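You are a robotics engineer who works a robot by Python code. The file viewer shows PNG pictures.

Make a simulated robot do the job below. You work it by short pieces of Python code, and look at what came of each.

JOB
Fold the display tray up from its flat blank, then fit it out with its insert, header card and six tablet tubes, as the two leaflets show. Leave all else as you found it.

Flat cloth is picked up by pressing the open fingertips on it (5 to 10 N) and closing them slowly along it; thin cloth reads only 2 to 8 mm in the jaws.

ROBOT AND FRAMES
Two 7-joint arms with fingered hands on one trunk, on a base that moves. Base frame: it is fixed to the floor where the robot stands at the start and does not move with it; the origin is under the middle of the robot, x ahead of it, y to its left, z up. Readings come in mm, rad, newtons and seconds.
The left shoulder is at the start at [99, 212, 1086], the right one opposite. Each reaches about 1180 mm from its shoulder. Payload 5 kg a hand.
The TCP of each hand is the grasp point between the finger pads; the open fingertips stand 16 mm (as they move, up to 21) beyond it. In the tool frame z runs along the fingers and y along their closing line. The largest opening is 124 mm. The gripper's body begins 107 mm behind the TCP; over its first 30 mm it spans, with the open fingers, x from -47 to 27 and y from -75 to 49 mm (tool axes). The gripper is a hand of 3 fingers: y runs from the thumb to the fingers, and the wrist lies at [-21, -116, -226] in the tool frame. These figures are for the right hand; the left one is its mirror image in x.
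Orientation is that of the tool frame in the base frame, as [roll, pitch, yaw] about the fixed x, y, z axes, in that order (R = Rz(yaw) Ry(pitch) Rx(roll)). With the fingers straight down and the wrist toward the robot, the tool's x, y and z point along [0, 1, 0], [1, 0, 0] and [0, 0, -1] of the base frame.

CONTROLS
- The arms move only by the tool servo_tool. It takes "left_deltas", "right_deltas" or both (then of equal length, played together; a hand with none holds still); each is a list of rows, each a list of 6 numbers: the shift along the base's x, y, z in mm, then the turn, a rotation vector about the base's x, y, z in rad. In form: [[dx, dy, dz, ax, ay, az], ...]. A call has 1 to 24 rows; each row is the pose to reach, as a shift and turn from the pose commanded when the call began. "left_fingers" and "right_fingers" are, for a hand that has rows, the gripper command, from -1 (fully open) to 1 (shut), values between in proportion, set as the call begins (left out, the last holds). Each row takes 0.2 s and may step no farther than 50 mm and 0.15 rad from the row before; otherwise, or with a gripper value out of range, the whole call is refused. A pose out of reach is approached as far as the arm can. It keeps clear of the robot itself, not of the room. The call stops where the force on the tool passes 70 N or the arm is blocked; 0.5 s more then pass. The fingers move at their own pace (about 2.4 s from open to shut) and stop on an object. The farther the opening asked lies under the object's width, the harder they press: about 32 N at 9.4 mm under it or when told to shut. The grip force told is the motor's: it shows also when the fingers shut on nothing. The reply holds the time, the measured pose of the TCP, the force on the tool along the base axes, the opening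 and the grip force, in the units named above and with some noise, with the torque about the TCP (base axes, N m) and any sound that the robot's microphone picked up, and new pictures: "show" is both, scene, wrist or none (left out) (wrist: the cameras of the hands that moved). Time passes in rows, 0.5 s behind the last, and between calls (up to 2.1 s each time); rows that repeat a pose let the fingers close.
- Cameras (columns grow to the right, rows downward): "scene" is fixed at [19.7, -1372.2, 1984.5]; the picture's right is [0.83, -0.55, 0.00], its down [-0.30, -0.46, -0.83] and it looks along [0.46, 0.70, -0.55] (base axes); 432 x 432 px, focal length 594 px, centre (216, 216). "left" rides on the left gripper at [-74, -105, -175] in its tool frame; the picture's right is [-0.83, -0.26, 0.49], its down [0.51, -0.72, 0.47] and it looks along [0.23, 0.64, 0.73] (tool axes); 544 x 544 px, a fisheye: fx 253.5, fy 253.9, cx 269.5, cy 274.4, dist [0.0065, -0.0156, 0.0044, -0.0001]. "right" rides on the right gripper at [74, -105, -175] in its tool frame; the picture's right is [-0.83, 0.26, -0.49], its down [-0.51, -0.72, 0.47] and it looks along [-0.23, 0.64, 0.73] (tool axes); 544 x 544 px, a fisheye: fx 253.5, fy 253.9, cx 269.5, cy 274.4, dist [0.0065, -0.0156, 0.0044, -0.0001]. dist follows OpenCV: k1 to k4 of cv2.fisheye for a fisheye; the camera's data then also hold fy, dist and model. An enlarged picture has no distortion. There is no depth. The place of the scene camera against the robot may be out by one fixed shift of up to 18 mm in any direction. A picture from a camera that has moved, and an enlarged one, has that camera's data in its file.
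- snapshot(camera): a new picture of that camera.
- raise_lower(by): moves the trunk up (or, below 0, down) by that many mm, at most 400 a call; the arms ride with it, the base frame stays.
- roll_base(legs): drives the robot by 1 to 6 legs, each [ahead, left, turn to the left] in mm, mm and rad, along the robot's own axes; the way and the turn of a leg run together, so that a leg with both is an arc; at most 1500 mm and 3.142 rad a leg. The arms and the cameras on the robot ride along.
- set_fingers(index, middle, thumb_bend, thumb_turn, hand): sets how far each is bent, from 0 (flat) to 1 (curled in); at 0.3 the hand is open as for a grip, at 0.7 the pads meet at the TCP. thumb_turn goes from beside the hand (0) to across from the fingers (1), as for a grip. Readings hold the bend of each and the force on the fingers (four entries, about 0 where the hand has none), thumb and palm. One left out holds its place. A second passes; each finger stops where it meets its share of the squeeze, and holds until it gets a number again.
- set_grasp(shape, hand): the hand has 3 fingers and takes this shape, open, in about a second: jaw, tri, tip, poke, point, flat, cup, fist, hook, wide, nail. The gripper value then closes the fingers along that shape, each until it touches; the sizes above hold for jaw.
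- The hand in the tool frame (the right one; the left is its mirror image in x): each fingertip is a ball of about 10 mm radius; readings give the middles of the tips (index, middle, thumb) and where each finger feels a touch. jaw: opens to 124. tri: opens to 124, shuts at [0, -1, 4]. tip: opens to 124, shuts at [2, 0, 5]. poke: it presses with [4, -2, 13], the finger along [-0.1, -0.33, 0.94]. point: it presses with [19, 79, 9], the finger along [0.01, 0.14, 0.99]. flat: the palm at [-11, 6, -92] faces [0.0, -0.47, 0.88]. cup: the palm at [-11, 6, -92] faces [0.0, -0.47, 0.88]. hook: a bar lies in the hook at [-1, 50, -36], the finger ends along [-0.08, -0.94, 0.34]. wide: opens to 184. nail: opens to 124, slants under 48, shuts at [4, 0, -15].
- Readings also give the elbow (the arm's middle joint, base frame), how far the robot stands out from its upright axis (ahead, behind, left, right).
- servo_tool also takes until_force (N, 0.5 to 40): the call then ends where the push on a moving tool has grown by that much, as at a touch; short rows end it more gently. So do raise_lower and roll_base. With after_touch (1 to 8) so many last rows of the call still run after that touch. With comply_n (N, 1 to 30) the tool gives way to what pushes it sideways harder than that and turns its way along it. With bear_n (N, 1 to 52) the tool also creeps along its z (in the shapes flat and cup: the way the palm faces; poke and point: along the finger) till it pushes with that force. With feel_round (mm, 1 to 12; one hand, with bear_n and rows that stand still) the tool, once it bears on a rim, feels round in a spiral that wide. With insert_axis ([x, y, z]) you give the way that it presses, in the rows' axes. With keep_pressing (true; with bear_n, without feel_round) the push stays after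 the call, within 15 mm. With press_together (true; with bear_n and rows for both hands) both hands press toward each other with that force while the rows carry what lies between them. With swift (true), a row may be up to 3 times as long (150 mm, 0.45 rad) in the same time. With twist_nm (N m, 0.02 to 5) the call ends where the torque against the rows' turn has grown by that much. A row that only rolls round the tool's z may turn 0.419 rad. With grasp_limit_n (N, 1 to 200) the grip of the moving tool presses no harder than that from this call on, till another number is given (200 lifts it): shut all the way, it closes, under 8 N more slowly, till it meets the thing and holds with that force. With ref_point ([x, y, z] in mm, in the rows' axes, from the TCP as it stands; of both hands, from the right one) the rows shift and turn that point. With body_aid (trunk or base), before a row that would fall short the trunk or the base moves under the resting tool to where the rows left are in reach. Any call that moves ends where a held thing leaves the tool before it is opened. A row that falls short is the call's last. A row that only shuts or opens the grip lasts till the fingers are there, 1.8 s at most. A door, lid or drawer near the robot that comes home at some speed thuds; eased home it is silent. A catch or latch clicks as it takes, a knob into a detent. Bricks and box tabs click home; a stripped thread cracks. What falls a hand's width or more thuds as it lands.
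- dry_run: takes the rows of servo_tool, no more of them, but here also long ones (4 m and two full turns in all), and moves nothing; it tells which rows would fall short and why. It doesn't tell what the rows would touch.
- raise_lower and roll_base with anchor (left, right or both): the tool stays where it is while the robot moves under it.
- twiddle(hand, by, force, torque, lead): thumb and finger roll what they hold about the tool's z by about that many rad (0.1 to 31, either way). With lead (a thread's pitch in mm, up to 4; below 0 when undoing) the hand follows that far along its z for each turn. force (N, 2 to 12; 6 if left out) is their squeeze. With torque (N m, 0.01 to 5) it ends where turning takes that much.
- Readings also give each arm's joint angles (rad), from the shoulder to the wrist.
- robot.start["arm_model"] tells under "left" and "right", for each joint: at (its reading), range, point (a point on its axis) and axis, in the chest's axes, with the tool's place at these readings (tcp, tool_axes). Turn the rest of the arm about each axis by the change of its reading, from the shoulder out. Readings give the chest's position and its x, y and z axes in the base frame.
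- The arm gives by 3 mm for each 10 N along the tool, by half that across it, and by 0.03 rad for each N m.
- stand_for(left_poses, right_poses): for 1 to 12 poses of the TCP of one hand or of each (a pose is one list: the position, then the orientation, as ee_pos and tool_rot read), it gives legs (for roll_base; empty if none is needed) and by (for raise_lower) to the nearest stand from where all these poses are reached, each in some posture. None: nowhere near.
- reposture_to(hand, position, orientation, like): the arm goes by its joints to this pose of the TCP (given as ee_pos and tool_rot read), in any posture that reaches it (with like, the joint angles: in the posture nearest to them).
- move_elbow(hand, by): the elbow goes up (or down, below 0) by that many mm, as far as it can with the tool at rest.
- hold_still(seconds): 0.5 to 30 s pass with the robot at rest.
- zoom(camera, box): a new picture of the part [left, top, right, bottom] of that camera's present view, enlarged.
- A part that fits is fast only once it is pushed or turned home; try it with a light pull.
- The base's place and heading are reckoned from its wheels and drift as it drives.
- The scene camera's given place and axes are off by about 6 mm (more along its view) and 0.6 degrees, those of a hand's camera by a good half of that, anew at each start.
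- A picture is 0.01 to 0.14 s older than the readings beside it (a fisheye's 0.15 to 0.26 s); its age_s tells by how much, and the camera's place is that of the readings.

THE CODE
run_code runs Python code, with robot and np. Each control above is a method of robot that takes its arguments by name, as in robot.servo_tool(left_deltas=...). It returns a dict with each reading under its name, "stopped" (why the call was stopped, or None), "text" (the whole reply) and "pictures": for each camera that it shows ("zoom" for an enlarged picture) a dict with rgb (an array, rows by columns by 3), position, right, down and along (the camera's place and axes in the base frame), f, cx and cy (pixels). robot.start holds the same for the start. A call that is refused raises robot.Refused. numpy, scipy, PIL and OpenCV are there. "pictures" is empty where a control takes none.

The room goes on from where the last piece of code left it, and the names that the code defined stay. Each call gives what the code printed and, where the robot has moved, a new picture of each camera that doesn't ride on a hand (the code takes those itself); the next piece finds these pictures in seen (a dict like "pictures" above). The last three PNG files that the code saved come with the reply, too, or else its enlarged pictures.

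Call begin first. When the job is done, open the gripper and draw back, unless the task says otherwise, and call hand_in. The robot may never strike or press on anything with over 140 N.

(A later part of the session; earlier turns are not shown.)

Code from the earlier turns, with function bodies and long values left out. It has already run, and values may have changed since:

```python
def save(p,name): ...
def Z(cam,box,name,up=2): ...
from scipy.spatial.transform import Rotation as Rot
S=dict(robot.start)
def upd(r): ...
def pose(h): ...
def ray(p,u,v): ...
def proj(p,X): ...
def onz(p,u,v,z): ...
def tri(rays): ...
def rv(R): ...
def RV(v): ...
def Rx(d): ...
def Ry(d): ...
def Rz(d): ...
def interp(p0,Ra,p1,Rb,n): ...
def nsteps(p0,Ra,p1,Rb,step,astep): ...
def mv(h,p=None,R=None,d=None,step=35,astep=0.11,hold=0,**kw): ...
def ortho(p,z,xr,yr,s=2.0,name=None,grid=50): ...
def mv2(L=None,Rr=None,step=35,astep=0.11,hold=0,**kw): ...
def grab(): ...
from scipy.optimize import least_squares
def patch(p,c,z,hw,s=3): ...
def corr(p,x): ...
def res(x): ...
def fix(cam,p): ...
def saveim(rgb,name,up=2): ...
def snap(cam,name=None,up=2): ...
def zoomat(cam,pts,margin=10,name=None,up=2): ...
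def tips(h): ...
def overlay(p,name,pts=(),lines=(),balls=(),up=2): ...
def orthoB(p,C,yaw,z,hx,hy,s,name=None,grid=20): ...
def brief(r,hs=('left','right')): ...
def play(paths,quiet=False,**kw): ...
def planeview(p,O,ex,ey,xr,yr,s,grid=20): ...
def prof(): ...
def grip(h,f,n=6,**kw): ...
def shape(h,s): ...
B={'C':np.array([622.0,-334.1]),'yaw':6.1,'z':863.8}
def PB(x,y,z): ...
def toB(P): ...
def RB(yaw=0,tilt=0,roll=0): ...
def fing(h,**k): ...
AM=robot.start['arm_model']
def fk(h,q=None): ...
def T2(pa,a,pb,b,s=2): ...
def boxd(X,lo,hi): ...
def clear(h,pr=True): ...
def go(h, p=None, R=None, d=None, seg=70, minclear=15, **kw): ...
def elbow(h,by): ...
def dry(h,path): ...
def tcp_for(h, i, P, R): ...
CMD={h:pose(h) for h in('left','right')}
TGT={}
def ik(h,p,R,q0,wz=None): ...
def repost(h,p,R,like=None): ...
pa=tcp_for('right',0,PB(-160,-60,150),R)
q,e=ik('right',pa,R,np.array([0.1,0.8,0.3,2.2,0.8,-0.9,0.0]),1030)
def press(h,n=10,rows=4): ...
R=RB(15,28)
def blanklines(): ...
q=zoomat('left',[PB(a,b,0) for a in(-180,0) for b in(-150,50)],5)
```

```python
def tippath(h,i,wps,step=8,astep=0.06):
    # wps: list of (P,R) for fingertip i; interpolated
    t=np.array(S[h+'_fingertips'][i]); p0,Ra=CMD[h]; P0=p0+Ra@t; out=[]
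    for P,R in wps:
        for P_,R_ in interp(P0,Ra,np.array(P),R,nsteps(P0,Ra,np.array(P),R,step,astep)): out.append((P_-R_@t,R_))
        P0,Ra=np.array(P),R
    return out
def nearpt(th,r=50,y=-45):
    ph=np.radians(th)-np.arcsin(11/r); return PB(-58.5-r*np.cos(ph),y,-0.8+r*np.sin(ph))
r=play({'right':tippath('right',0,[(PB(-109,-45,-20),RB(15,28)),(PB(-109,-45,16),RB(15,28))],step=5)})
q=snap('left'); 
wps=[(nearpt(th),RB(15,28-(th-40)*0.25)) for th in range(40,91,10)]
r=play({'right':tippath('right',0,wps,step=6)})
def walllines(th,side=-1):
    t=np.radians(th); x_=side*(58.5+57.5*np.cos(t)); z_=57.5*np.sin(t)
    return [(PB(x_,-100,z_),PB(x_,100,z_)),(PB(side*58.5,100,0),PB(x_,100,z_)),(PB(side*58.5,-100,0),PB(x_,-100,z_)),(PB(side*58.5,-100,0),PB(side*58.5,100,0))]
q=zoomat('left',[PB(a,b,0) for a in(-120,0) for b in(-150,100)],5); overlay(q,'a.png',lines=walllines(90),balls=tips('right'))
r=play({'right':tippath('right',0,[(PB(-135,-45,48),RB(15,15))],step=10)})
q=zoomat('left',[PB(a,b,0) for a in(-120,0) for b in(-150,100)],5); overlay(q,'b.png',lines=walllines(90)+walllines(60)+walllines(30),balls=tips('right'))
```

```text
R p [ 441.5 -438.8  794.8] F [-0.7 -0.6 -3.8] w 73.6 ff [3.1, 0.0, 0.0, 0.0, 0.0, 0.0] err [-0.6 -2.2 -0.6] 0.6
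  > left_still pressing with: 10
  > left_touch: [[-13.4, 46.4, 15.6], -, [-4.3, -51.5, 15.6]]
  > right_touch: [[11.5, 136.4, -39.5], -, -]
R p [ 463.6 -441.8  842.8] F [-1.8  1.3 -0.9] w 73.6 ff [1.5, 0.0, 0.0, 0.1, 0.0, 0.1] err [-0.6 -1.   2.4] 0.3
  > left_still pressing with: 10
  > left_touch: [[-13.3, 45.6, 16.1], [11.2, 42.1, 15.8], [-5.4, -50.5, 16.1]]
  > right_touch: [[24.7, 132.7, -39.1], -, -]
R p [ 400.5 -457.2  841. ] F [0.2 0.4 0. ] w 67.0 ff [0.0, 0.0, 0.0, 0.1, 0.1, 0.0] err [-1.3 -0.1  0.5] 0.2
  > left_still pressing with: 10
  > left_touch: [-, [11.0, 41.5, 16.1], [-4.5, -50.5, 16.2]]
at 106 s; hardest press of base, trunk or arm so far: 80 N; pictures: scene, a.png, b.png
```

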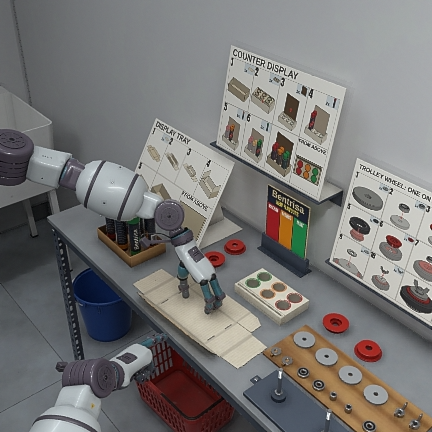

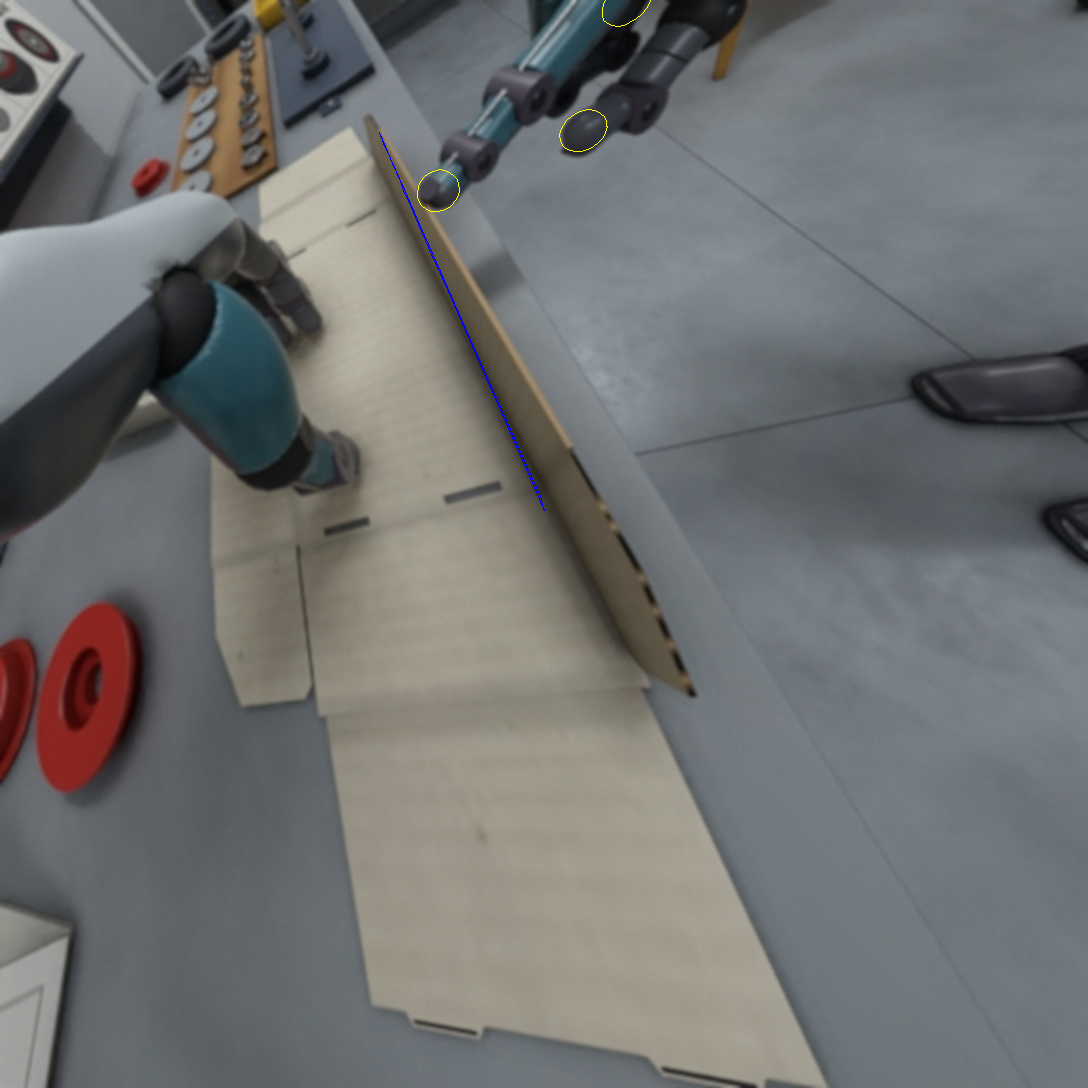

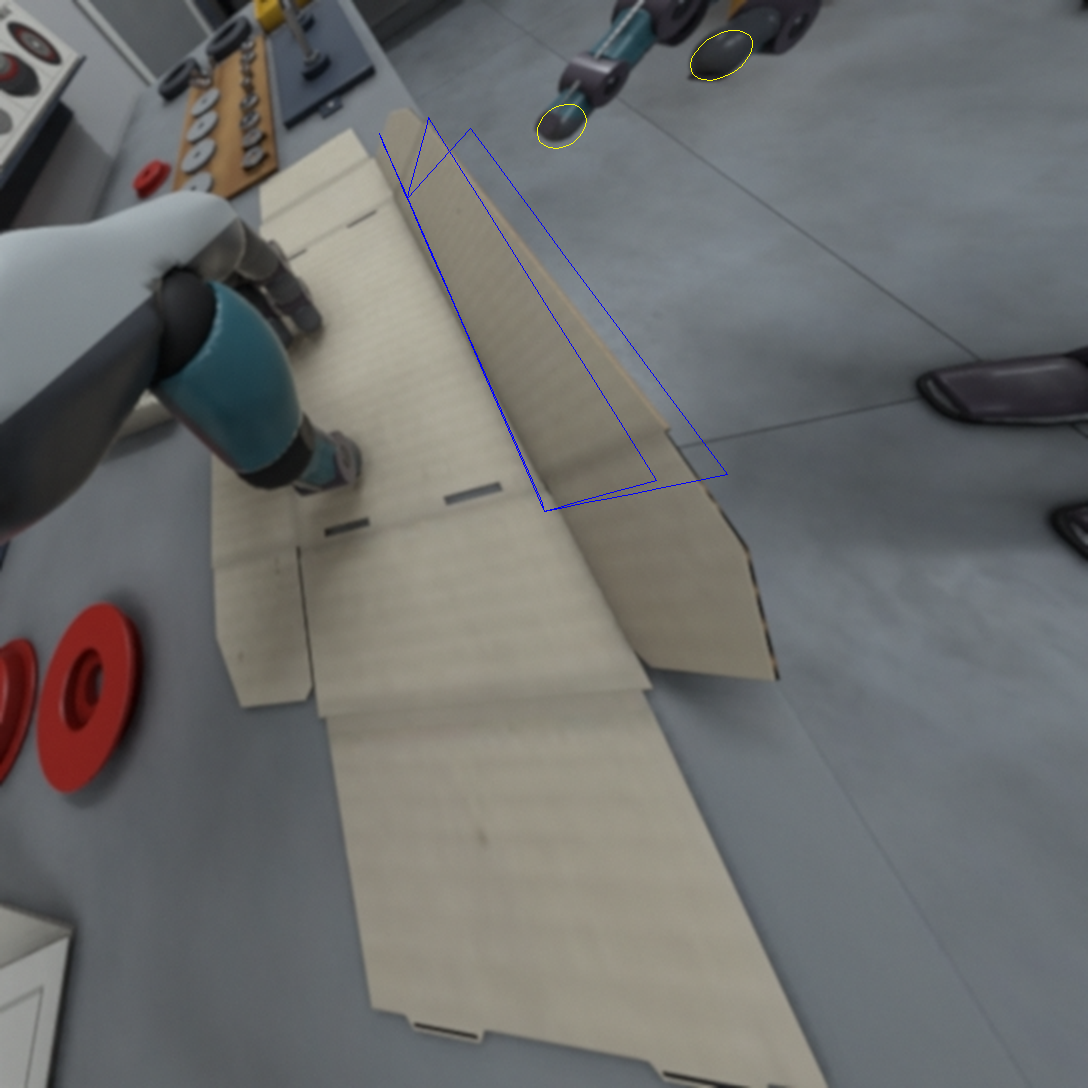

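```python
SL=np.array([[31.2,96.7],[-31.2,96.7],[31.2,-96.7],[-31.2,-96.7]])
def setB(pics,picks,s=2):
    # picks: list of (pic index,(u,v),(xB,yB,zB)); fits C,yaw
    def f(x):
        return np.concatenate([proj(pics[i],Rz(x[2])@np.array(m,float)+[x[0],x[1],B['z']])[0]*s-uv for i,uv,m in picks])
    so=least_squares(f,[*B['C'],B['yaw']]); B['C']=so.x[:2]; B['yaw']=so.x[2]; print('B',B,'res',so.fun.round(0))
def angle(p,uv,fn,rng=(-20,200),s=2):
    a=np.arange(*rng,0.5); d=np.linalg.norm(proj(p,[fn(t) for t in a])*s-uv,axis=1); return a[d.argmin()],round(d.min(),1)
def wallpt(side,th,y,r=57.5): t=np.radians(th); return PB(side*(58.5+r*np.cos(t)),y,r*np.sin(t))
print(pose('left')[0])
setB([q],[(0,(473,492),(-31.2,96.7,0)),(0,(347,527),(31.2,96.7,0)),(0,(361,218),(-31.2,-96.7,0))])
print(angle(q,(668,431),lambda t:wallpt(-1,t,99)), angle(q,(572,447),lambda t:wallpt(-1,t,99)))
orthoB(snap('left'),B['C'],B['yaw'],B['z'],130,240,2.5,'a.png');
```

```text
[ 652.  -312.2  878.5]
B {'C': array([ 627.96, -338.1 ]), 'yaw': np.float64(9.780858972466044), 'z': 863.8} res [ 0.  0. -0. -0. -0. -0.]
(np.float64(51.5), np.float64(4.3)) (np.float64(80.5), np.float64(0.9))
at 106 s; hardest press of base, trunk or arm so far: 80 N; pictures: a.png
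```

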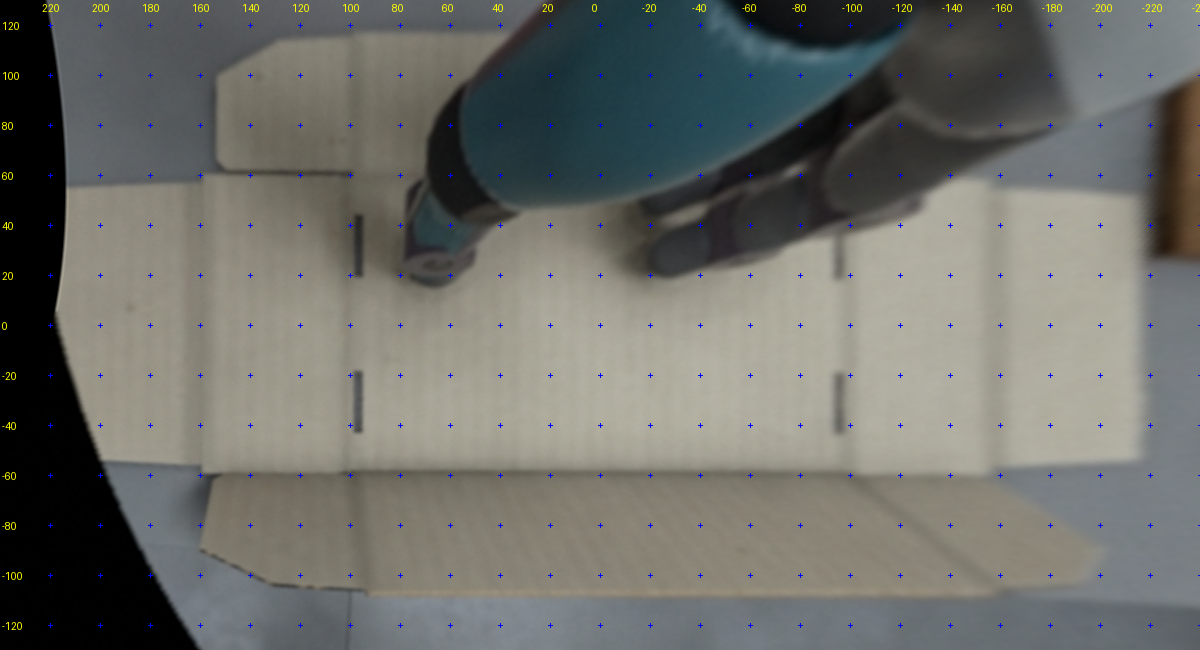

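```python
press('left',16)
r=play({'right':tippath('right',0,[(PB(-120,10,36),RB(12,18))],step=15)})
wps=[(nearpt(th,48,10),RB(12,max(0,18-(th-50)*0.25))) for th in range(50,128,7)]
r=play({'right':tippath('right',0,wps,step=6)+[]})
print(toB(tips('right')))
q=zoomat('left',[PB(a,b,0) for a in(-120,0) for b in(-150,100)],5); overlay(q,'a.png',lines=walllines(120),balls=tips('right'))
r=play({'right':tippath('right',0,[(nearpt(100,48,10),RB(12,5)),(PB(-115,10,48),RB(12,10))],step=10)})
q=zoomat('left',[PB(a,b,0) for a in(-120,0) for b in(-150,100)],5); overlay(q,'b.png',lines=walllines(90),balls=tips('right'))
```

```text
L p [ 651.9 -311.1  877. ] F [ 0.1  0.2 15.4] w 68.2 ff [9.7, 1.4, 0.1, 0.1, 5.5, 0.0] err [ 0.4 -0.2 -1. ] 0.6
  > left_mean force: [0.0, -0.09, 15.13]
  > left_still pressing with: 16
  > left_touch: [[-14.2, 46.1, 16.6], [10.9, 43.0, 16.6], [-5.0, -51.3, 15.2]]
  > right_mean force: [-0.23, 0.25, 0.08]
R p [ 418.  -403.5  835. ] F [ 0.5 -0.8  0.6] w 67.0 ff [0.1, 0.0, 0.0, 0.0, 0.1, 0.0] err [-0.2 -0.1  0.9] 0.2
  > left_still pressing with: 16
  > left_touch: [[-13.5, 47.9, 15.6], [11.2, 43.1, 16.2], [-5.4, -51.3, 16.4]]
R p [ 483.3 -397.3  878.8] F [ 1.  -0.6  3.5] w 68.5 ff [3.5, 0.1, 0.0, 0.1, 0.0, 0.0] err [-0.4 -2.   2.3] 0.4
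  > left_still pressing with: 16
  > left_touch: [[-14.7, 46.3, 16.4], [10.9, 42.7, 16.2], [-5.3, -51.7, 15.6]]
  > right_touch: [[20.8, 130.4, -30.7], -, -]
[[ -38.39    8.56   48.74]
 [-159.53  -48.38   85.28]
 [-121.06   -3.55   48.28]]
R p [ 414.5 -407.4  859. ] F [-0.1 -0.4 -1.3] w 66.8 ff [0.1, 0.0, 0.0, 0.1, 0.1, 0.0] err [-0.  -1.   0.7] 0.1
  > left_still pressing with: 16
  > left_touch: [-, [10.7, 40.9, 15.6], [-5.4, -50.7, 15.8]]
at 115 s; hardest press of base, trunk or arm so far: 80 N; pictures: scene, a.png, b.png
```

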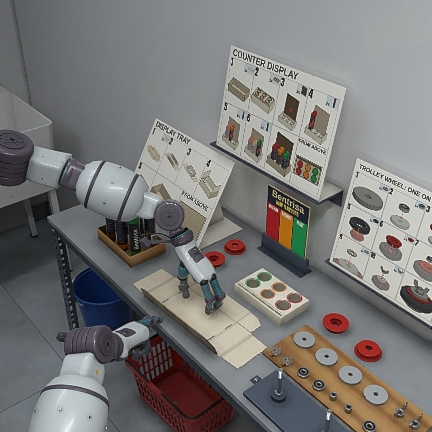

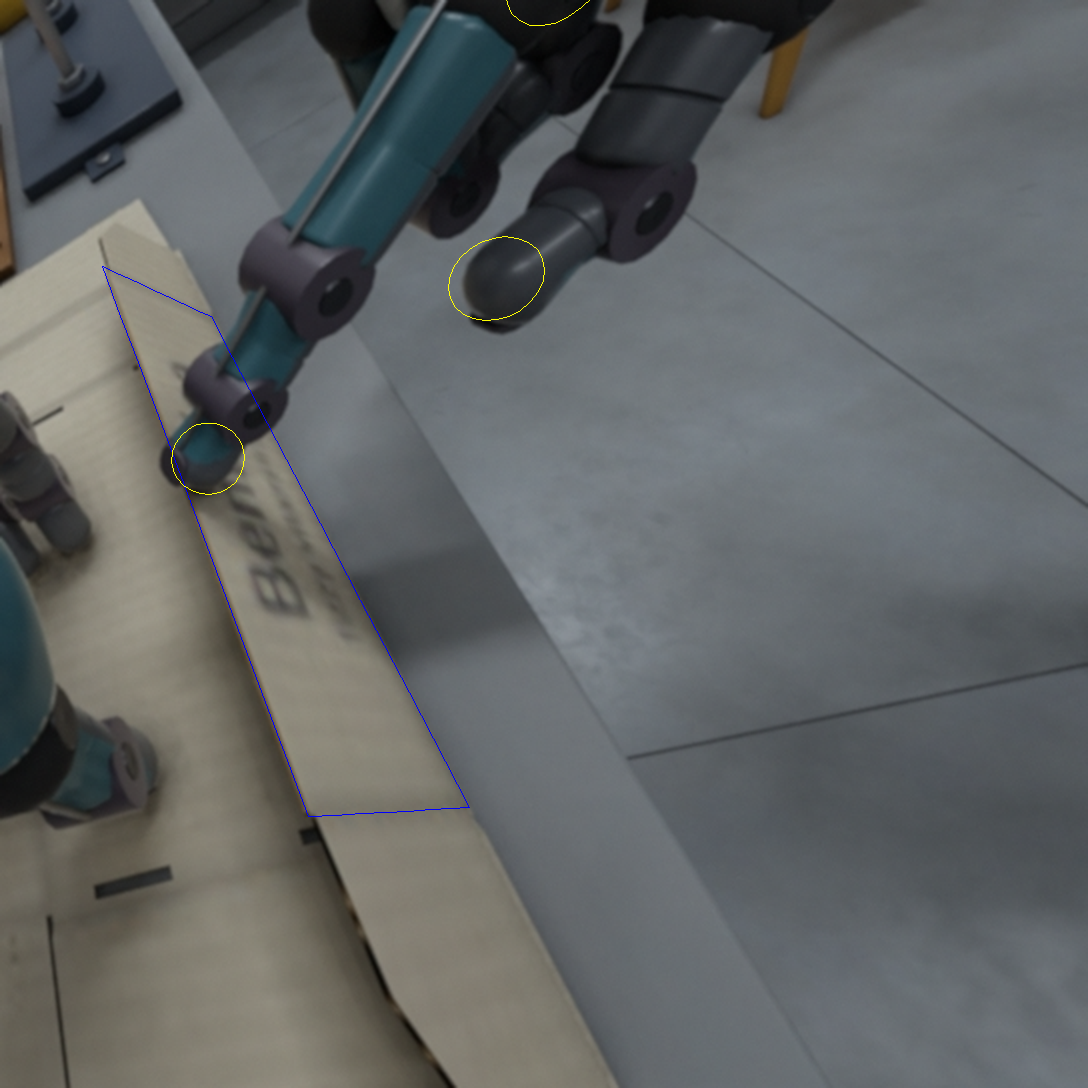

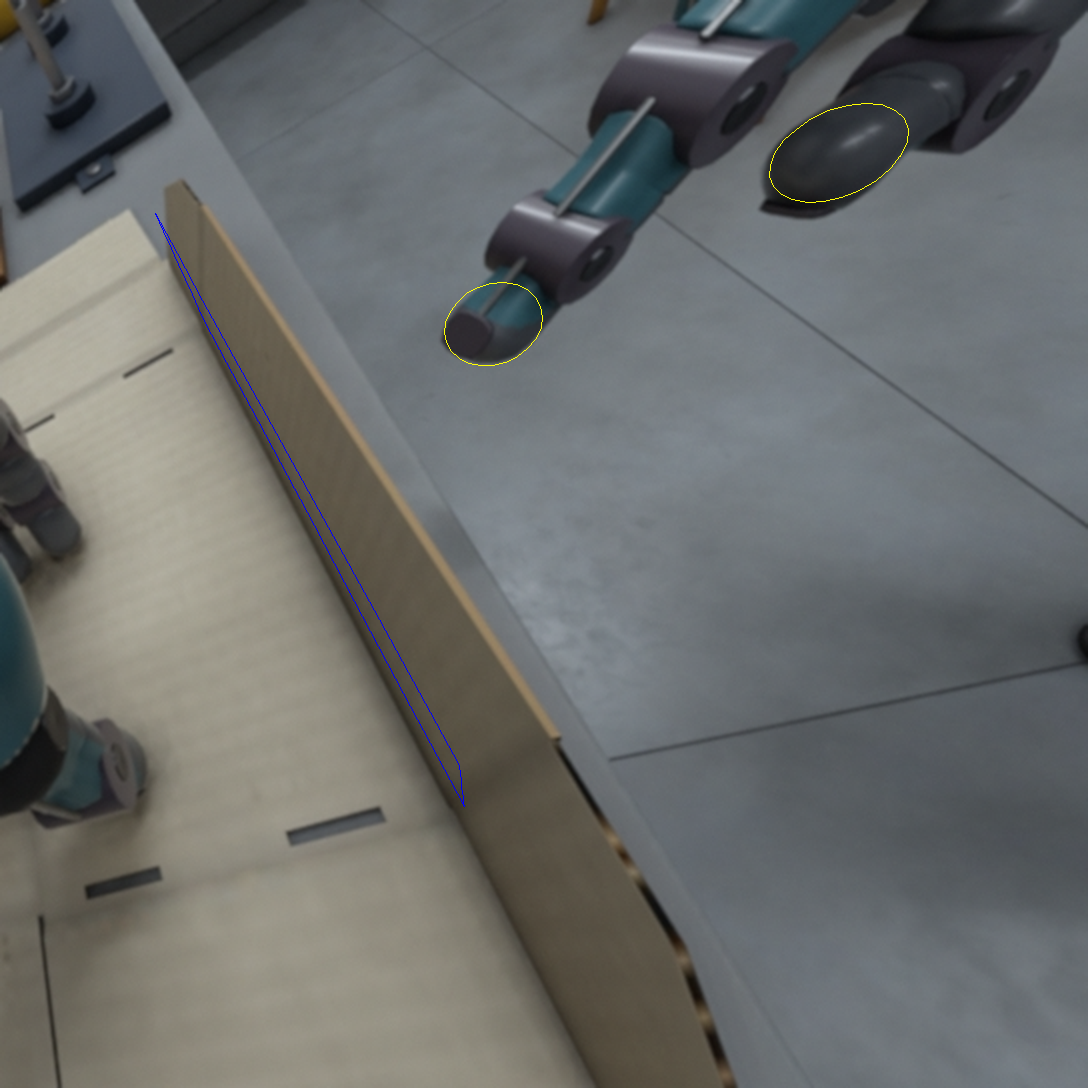

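```python
setB([q],[(0,(336,826),(-31.2,96.7,0)),(0,(123,883),(31.2,96.7,0)),(0,(148,363),(-31.2,-96.7,0))])
print(angle(q,(556,738),lambda t:wallpt(-1,t,99)), angle(q,(204,205),lambda t:wallpt(-1,t,-99)))
```

```text
B {'C': array([ 630.16, -337.25]), 'yaw': np.float64(9.739849277514999), 'z': 863.8} res [ 0.  0. -0.  0. -1. -3.]
(np.float64(72.0), np.float64(1.5)) (np.float64(70.5), np.float64(8.5))
at 115 s; hardest press of base, trunk or arm so far: 80 N; pictures: none, as the robot has not moved
```

```python
r=play({'right':tippath('right',0,[(nearpt(70,47,10),RB(12,10))],step=12)})
wps=[(nearpt(th,47,10),RB(12,max(-8,10-(th-70)*0.25))) for th in range(70,136,7)]
r=play({'right':tippath('right',0,wps,step=6)})
for th in(145,155):
    r=play({'right':tippath('right',0,[(nearpt(th,47,10),RB(12,-8))],step=4)})
    if np.linalg.norm(S['right_ft_force'])>9: break
upd(robot.hold_still(seconds=2)); brief(r)
q1=zoomat('left',[PB(a,b,0) for a in(-120,0) for b in(-150,100)],5); overlay(q1,'a.png',lines=walllines(150),balls=tips('right'))
r=play({'right':tippath('right',0,[(nearpt(125,48,10),RB(12,-4)),(nearpt(100,48,10),RB(12,5)),(PB(-115,10,48),RB(12,10))],step=10)})
q=zoomat('left',[PB(a,b,0) for a in(-120,0) for b in(-150,100)],5); overlay(q,'b.png',lines=walllines(90),balls=tips('right'))
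```

```text
R p [ 446.9 -398.4  850.9] F [-0.6  0.5 -0.2] w 66.7 ff [0.0, 0.0, 0.0, 0.1, 0.0, 0.0] err [-0.2 -0.5 -1.1] 0.2
  > left_still pressing with: 16
  > left_touch: [[-12.5, 47.4, 15.4], [10.9, 42.2, 15.9], [-5.6, -49.5, 14.7]]
R p [ 485.6 -391.6  885. ] F [-2.3  0.   0. ] w 66.2 ff [2.4, 0.0, 0.0, 0.1, 0.0, 0.1] err [-1.5  1.  -0.5] 0.4
  > left_still pressing with: 16
  > left_touch: [[-12.9, 45.7, 15.5], [10.6, 42.2, 15.4], [-4.8, -50.3, 15.8]]
  > right_touch: [[12.1, 129.4, -27.3], -, -]
R p [ 496.7 -392.   888.5] F [1.3 0.  4.1] w 66.8 ff [4.6, 0.0, 0.0, 0.0, 0.1, 0.0] err [1.2 0.6 2.3] 0.9
  > left_still pressing with: 16
  > left_touch: [[-13.8, 45.5, 15.8], [11.0, 43.1, 15.9], [-5.2, -50.1, 16.7]]
  > right_touch: [[18.0, 125.4, -25.8], -, -]
R p [ 499.3 -390.8  884. ] F [-3.8 -0.1  9.3] w 66.3 ff [11.9, 0.0, 0.1, 0.0, 0.1, 0.0] err [0.2 1.1 5.3] 2.0
  > left_still pressing with: 16
  > left_touch: [[-14.0, 48.0, 16.0], [10.7, 41.2, 16.0], [-4.3, -50.7, 15.5]]
  > right_touch: [[15.6, 125.1, -25.5], -, -]
L p [ 653.  -311.   876.2] F [ 4.3  1.3 15.3] w 69.2 ff [5.0, 2.5, 0.0, 0.1, 7.4, 0.1] err [ 1.5 -0.1 -1.8] 0.5
R p [ 497.7 -392.1  881.3] F [-7.5 -2.9  3.6] w 72.2 ff [8.5, 0.0, 0.0, 0.1, 0.0, 0.0] err [-1.4 -0.2  2.6] 1.6
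  > left_still pressing with: 16
  > left_touch: [[-14.0, 48.0, 16.0], [10.7, 41.2, 16.0], [-4.3, -50.7, 15.5]]
  > right_touch: [[15.6, 125.1, -25.5], -, -]
R p [ 413.4 -405.8  853.8] F [ 0.1 -0.3  0. ] w 66.8 ff [0.1, 0.0, 0.0, 0.0, 0.1, 0.1] err [-0.2  0.3  0.3] 0.1
  > left_still pressing with: 16
  > left_touch: [[-14.1, 46.0, 16.2], [11.9, 41.0, 16.2], [-5.1, -49.3, 16.6]]
at 126 s; hardest press of base, trunk or arm so far: 80 N; pictures: scene, a.png, b.png
```

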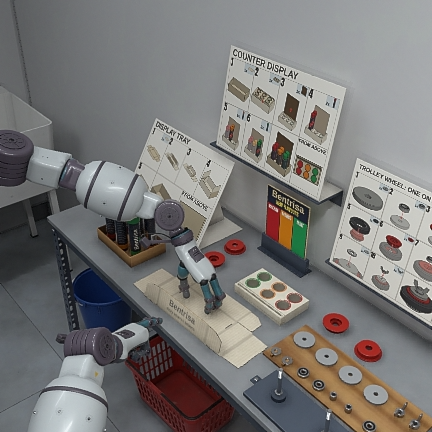

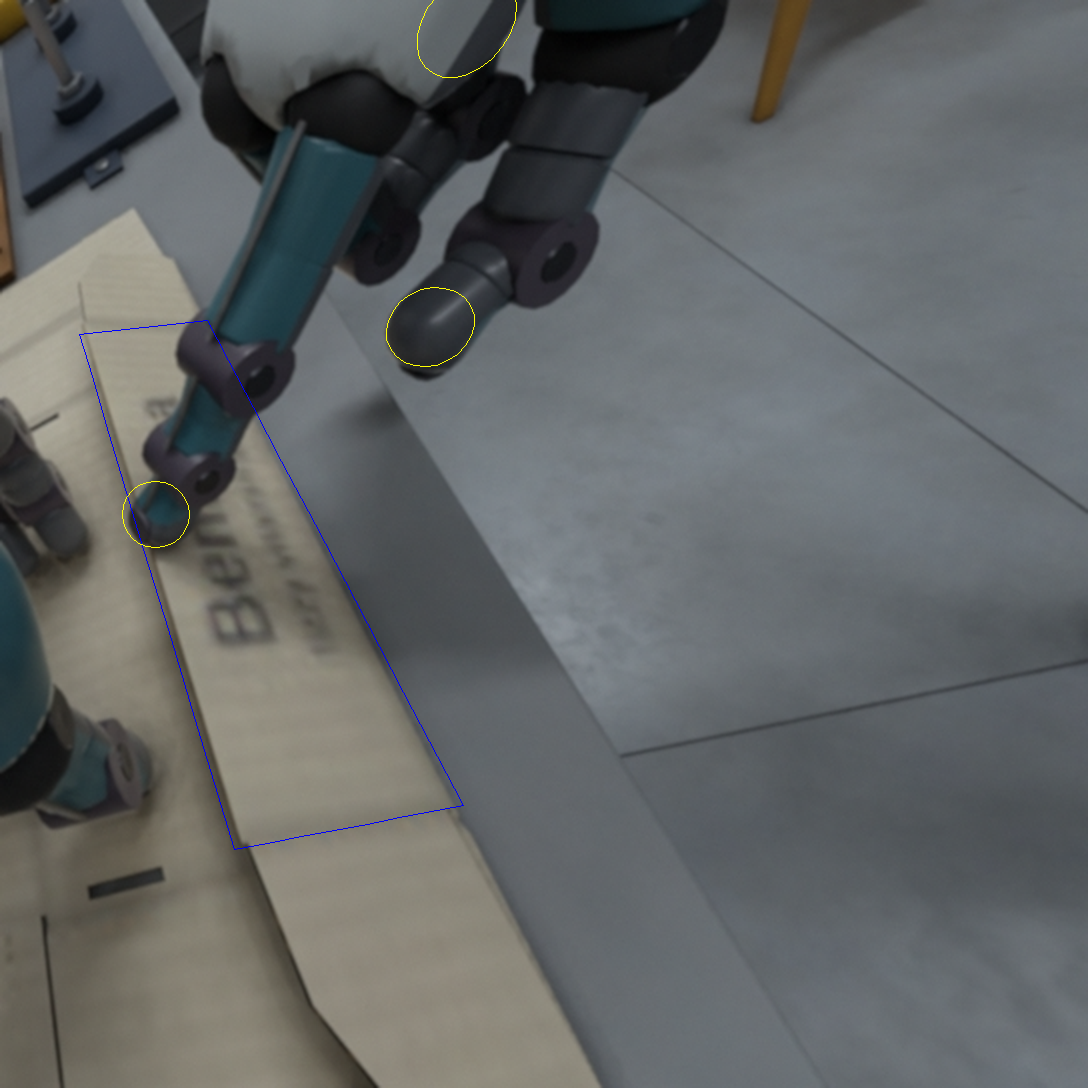

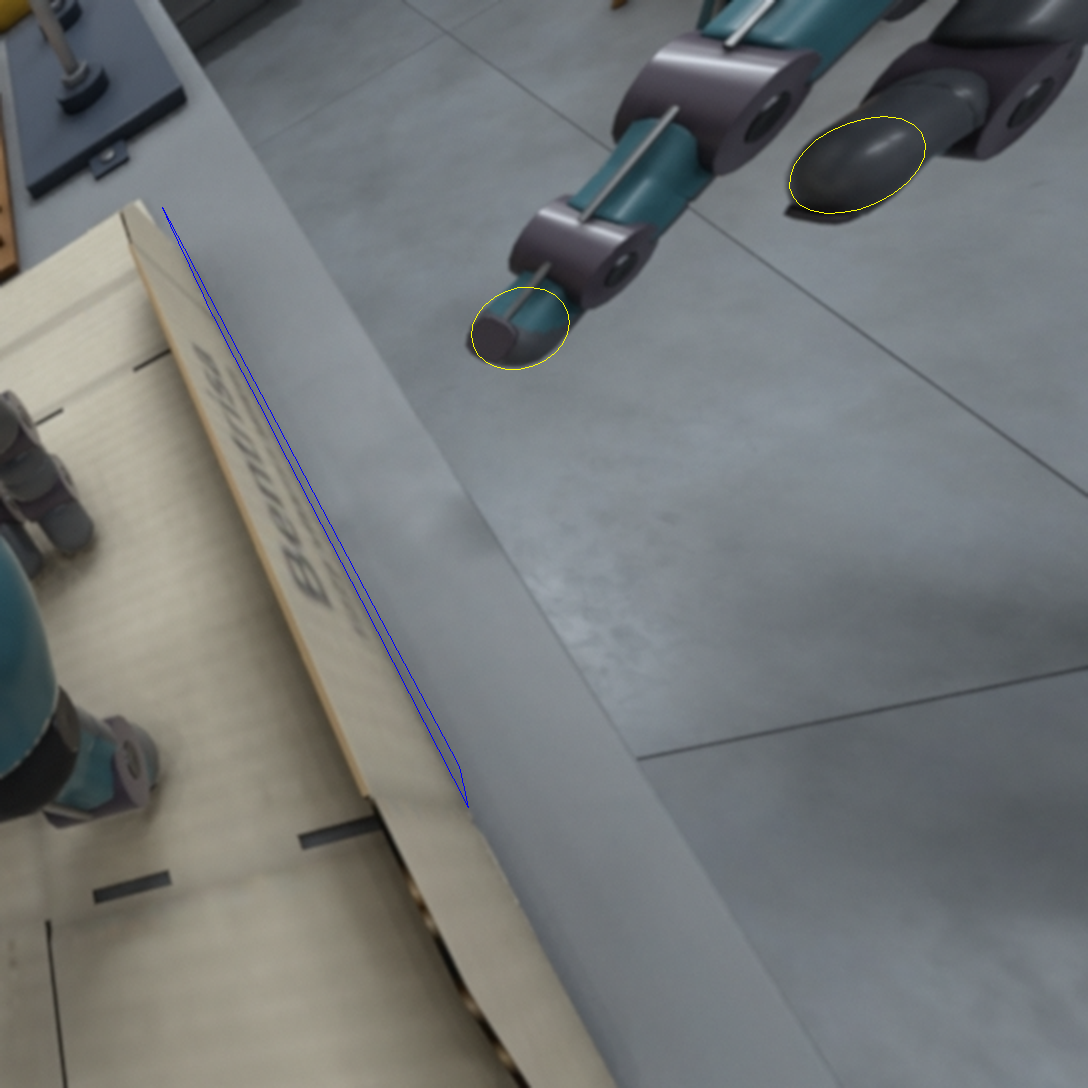

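```python
print(angle(q1,(247,845),lambda t:wallpt(-1,t,99)))
print(angle(q,(368,797),lambda t:wallpt(-1,t,99)), angle(q,(131,242),lambda t:wallpt(-1,t,-99)))
upd(robot.hold_still(seconds=20))
q=zoomat('left',[PB(a,b,0) for a in(-120,0) for b in(-150,100)],5); overlay(q,'b.png',lines=walllines(90)+walllines(107),balls=tips('right'))
```

```text
(np.float64(142.0), np.float64(8.4))
(np.float64(106.5), np.float64(8.2)) (np.float64(106.0), np.float64(5.3))
at 146 s; hardest press of base, trunk or arm so far: 80 N; pictures: scene, b.png
```

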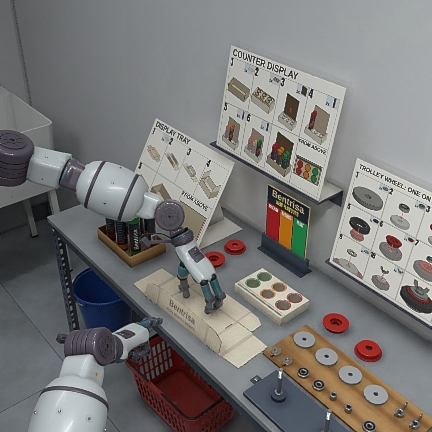

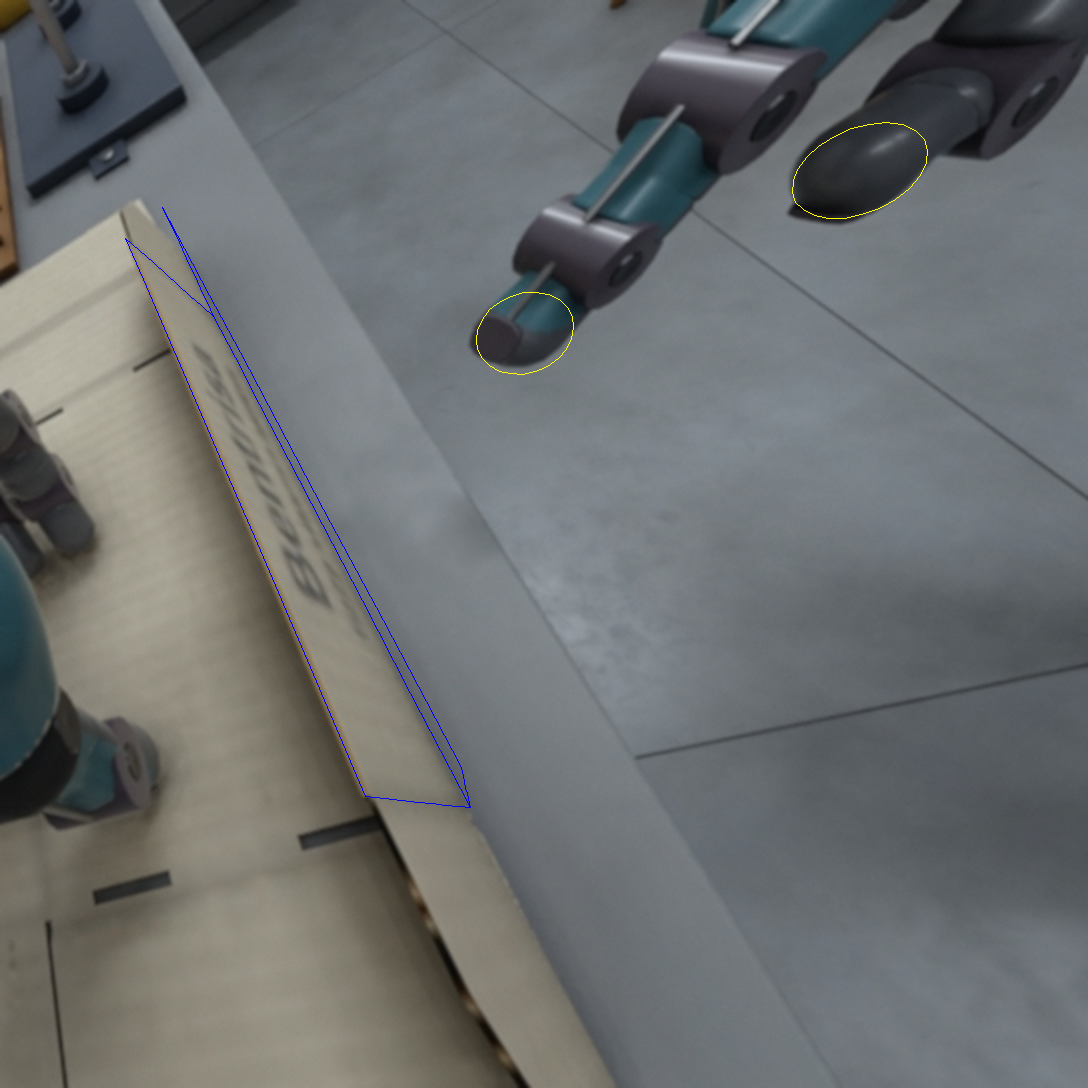

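```python
r=go('right',PB(-150,-110,110),RB(30,0))
shape('right','nail'); grip('right',0.3,quiet=True); print(S['right_bend'],S['right_fingertips'])
fing('right',thumb_bend=0.0,thumb_turn=0.5)
r=upd(robot.hold_still(seconds=1)); print(S['right_bend'],S['right_fingertips'])
q=zoomat('left',tips('right'),30); overlay(q,'a.png',balls=tips('right'))
q=zoomat('right',tips('right'),30); overlay(q,'b.png',balls=tips('right'))
```

```text
R p [ 501.4 -472.2  972.5] F [-1.  -0.2  0.2] w 66.8 ff [0.0, 0.0, 0.0, 0.0, 0.0, 0.0] err [ 0.5 -1.2 -1.3] 0.2
  > left_still pressing with: 16
  > left_touch: [[-13.2, 46.4, 14.5], [10.4, 42.1, 14.4], [-4.1, -49.0, 14.9]]
right clear axles 211 elbow [109.8, -830.5, 1049.3] q [ 0.91  0.72 -0.62  1.95  0.94 -1.32  0.08]
[0.66, 0.93, 0.48, 1.0] [[2.5, 32.0, -14.8], [-13.8, -3.3, -57.4], [2.7, -32.3, -16.0]]
[0.66, 0.93, 0.11, 0.98] [[2.5, 32.0, -14.8], [-13.8, -3.3, -57.4], [14.6, -81.9, -3.5]]
[0.66, 0.93, 0.0, 0.82] [[2.5, 32.0, -14.8], [-13.8, -3.3, -57.4], [34.1, -99.0, -12.8]]
at 155 s; hardest press of base, trunk or arm so far: 80 N; pictures: scene, a.png, b.png
```

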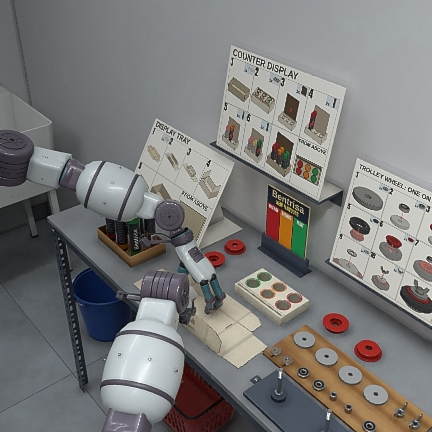

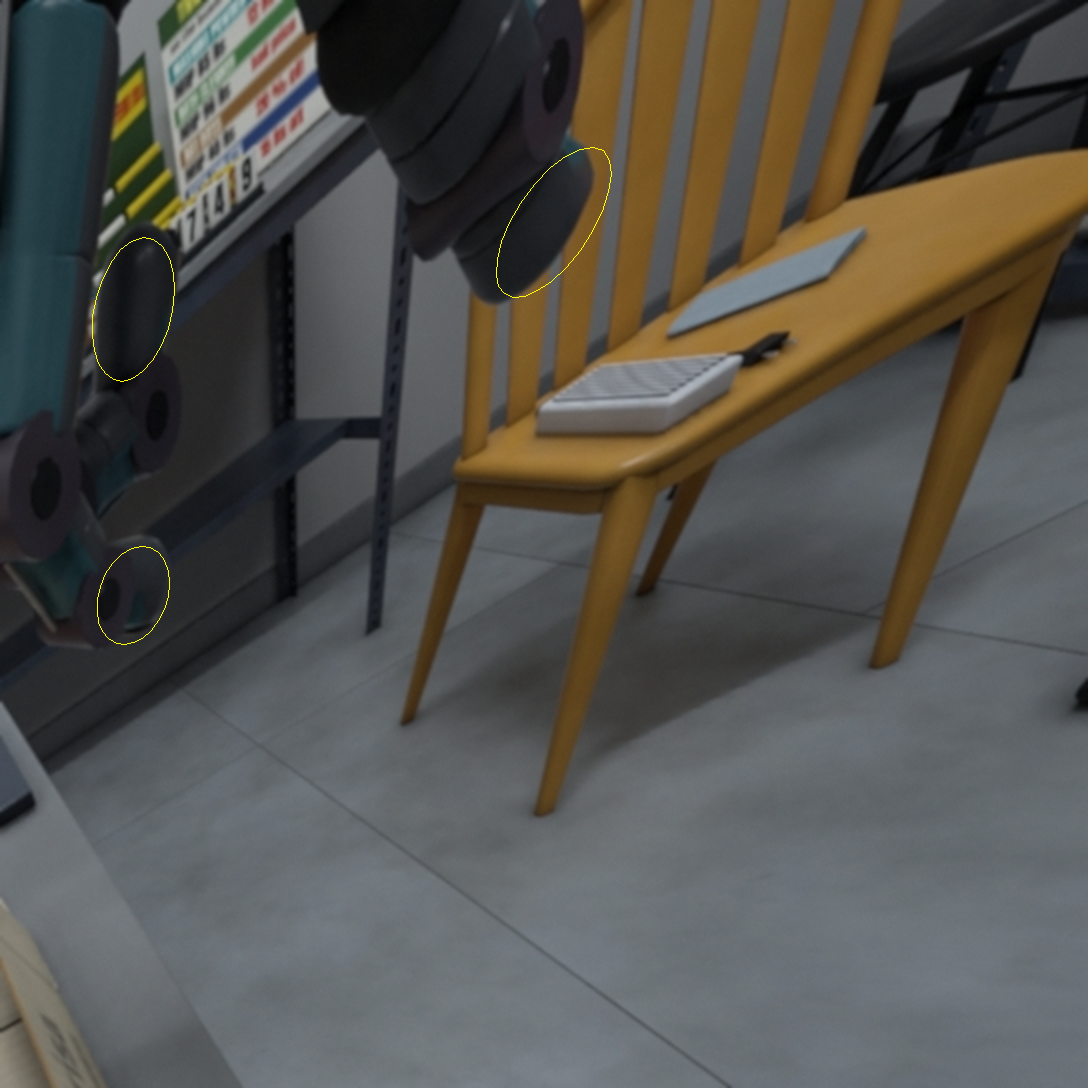

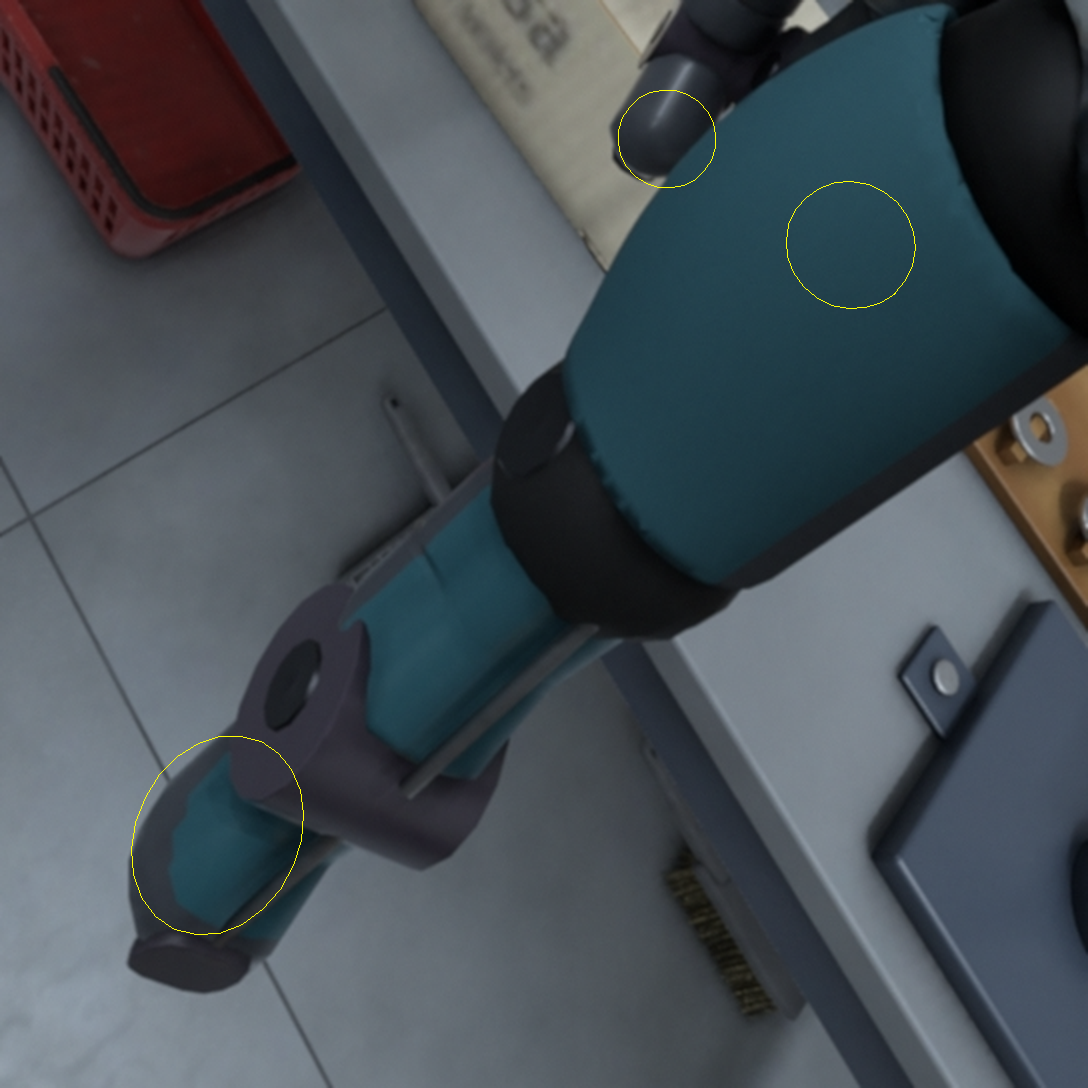

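```python
r=go('right',PB(-60,-190,130),RB(30,0))
for tb,tt in[(0.0,0.0),(0.6,0.0),(1.0,0.0)]:
    fing('right',thumb_bend=tb,thumb_turn=tt); upd(robot.hold_still(seconds=1.5)); print('  ',S['right_bend'],S['right_fingertips'],S['right_finger forces'])
q=zoomat('left',tips('right'),40); overlay(q,'a.png',balls=tips('right'))
```

```text
R p [ 602.5 -534.4  992.5] F [-0.1  0.4 -0.8] w 136.6 ff [0.0, 0.1, 0.1, 0.1, 0.0, 0.0] err [-0.7  0.3 -1.3] 0.3
  > left_still pressing with: 16
  > left_touch: [[-12.8, 45.6, 14.7], [11.4, 42.3, 14.9], [-5.3, -49.6, 14.9]]
right clear axles 163 elbow [156.8, -819.9, 1077.6] q [ 1.05  0.68 -0.6   1.65  1.05 -1.3  -0.14]
[0.66, 0.93, 0.0, 0.26] [[2.5, 32.0, -14.8], [-13.8, -3.3, -57.4], [117.3, -77.4, -68.8]]
   [0.66, 0.93, 0.08, 0.0] [[2.5, 32.0, -14.8], [-13.8, -3.3, -57.4], [133.5, -53.0, -109.0]] [0.1, 0.0, 0.0, 0.0, 0.0, 0.0]
[0.66, 0.93, 0.35, 0.04] [[2.5, 32.0, -14.8], [-13.8, -3.3, -57.4], [129.2, -9.3, -87.6]]
   [0.66, 0.93, 0.42, 0.11] [[2.5, 32.0, -14.8], [-13.8, -3.3, -57.4], [119.3, 7.7, -85.6]] [0.0, 0.1, 0.1, 0.0, 0.1, 0.0]
[0.66, 0.93, 0.93, 0.12] [[2.5, 32.0, -14.8], [-13.8, -3.3, -57.4], [62.5, 53.3, -68.9]]
   [0.66, 0.93, 1.0, 0.09] [[2.5, 32.0, -14.8], [-13.8, -3.3, -57.4], [52.8, 53.3, -66.1]] [0.0, 0.0, 0.1, 0.1, 0.0, 0.0]
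at 165 s; hardest press of base, trunk or arm so far: 80 N; pictures: scene, a.png
```

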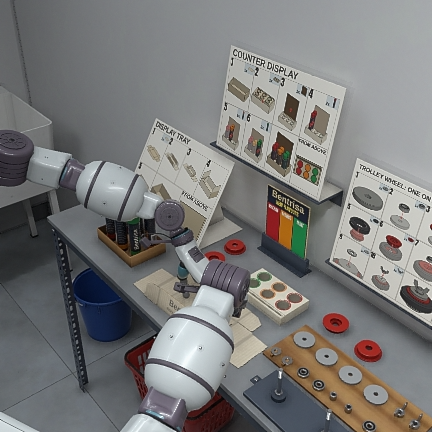

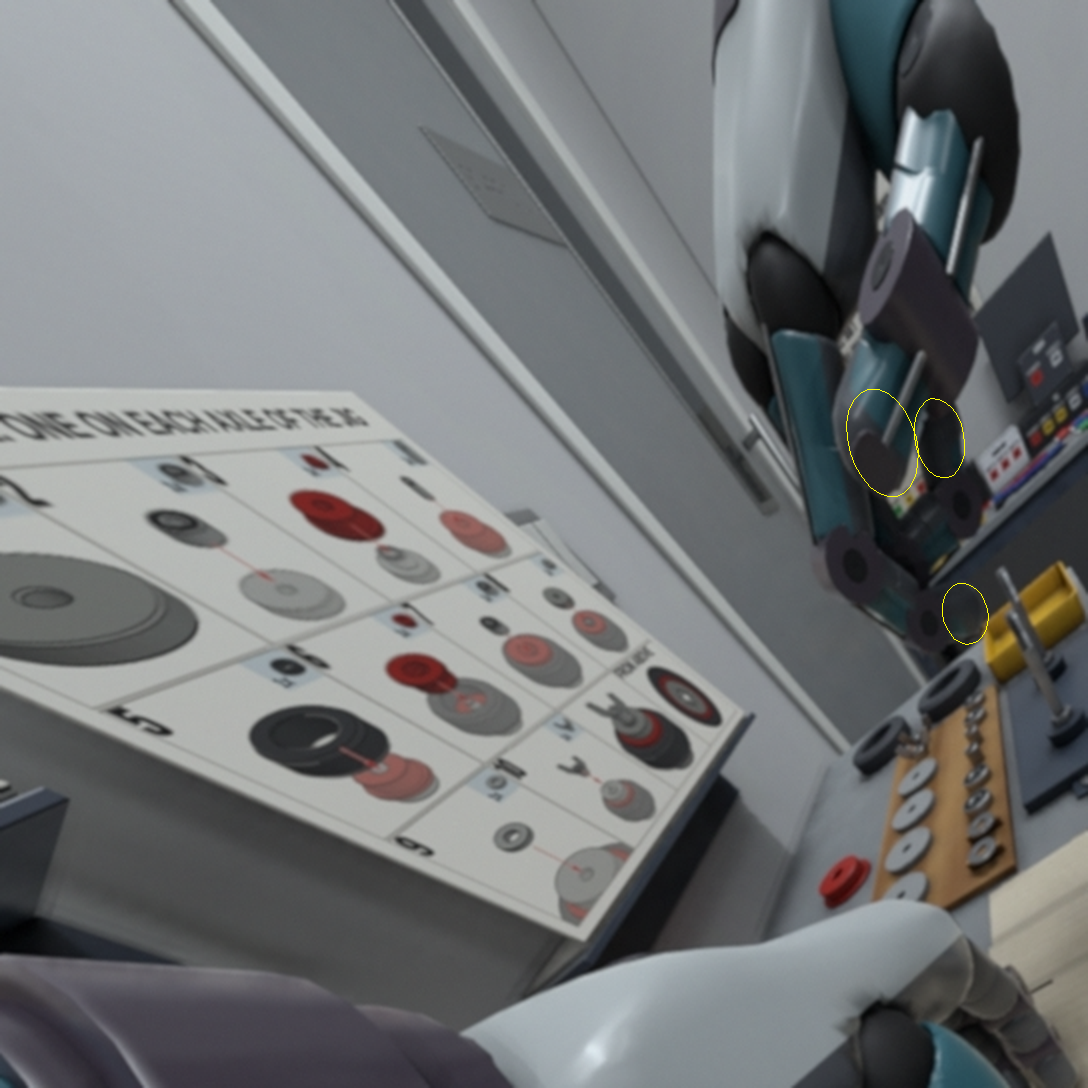

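```python
fing('right',thumb_turn=0.45); upd(robot.hold_still(seconds=1)); print(S['right_fingertips'])
TE=np.array([532.,-343.5]); TYAW=6.3
def PT(x,y,z=0): return Rz(TYAW)@np.array([x,y,z],float)+[TE[0],TE[1],863.8]
def toT(P): return (np.array(P,float)-[TE[0],TE[1],863.8])@Rz(TYAW)
print('blank centre in T',toT(PB(0,0,0)))
def drag(h,Cn,yawn,n=6,step=5):
    p,R=CMD[h]; D=Rz(yawn-B['yaw']); Cn=np.array([Cn[0],Cn[1],B['z']])
    p1=Cn+D@(p-PB(0,0,0)); R1=D@R
    path=interp(p,R,p1,R1,nsteps(p,R,p1,R1,step,0.03))
    r=play({h:[(p,R)]*2+path},bear_n=n); B['C']=Cn[:2]; B['yaw']=yawn; return r
CMD['left']=pose('left')
r=drag('left',PT(48,10),TYAW)
r=mv('left',d=[0,0,15],step=5)
q=snap('left'); orthoB(q,B['C'],B['yaw'],B['z'],160,240,2.5,'a.png'); clear('left')
```

```text
[0.66, 0.93, 1.0, 0.17] [[2.5, 32.0, -14.8], [-13.8, -3.3, -57.4], [47.9, 48.4, -56.5]]
[[2.5, 32.0, -14.8], [-13.8, -3.3, -57.4], [45.9, 48.2, -55.8]]
blank centre in T [98.25 -4.56  0.  ]
L p [ 604.1 -302.9  877.3] F [ 1.6 -0.6  6.3] w 66.5 ff [1.6, 3.1, 0.0, 0.0, 2.3, 0.0] err [ 1.   0.3 -0.6] 0.1
  > left_touch: [[-13.9, 46.0, 15.1], [10.8, 41.9, 16.3], [-3.9, -48.8, 15.5]]
L p [ 601.2 -302.2  888.9] F [-0.6 -0.7 -0.5] w 67.3 ff [0.1, 0.0, 0.0, 0.0, 0.0, 0.0] err [-2.9  0.7 -3.4] 0.2
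left clear tubes 51 elbow [296.6, 101.9, 1268.3] q [ 1.73  0.52 -1.85  1.34  2.01 -0.69 -0.79]
at 171 s; hardest press of base, trunk or arm so far: 80 N; pictures: scene, a.png
```

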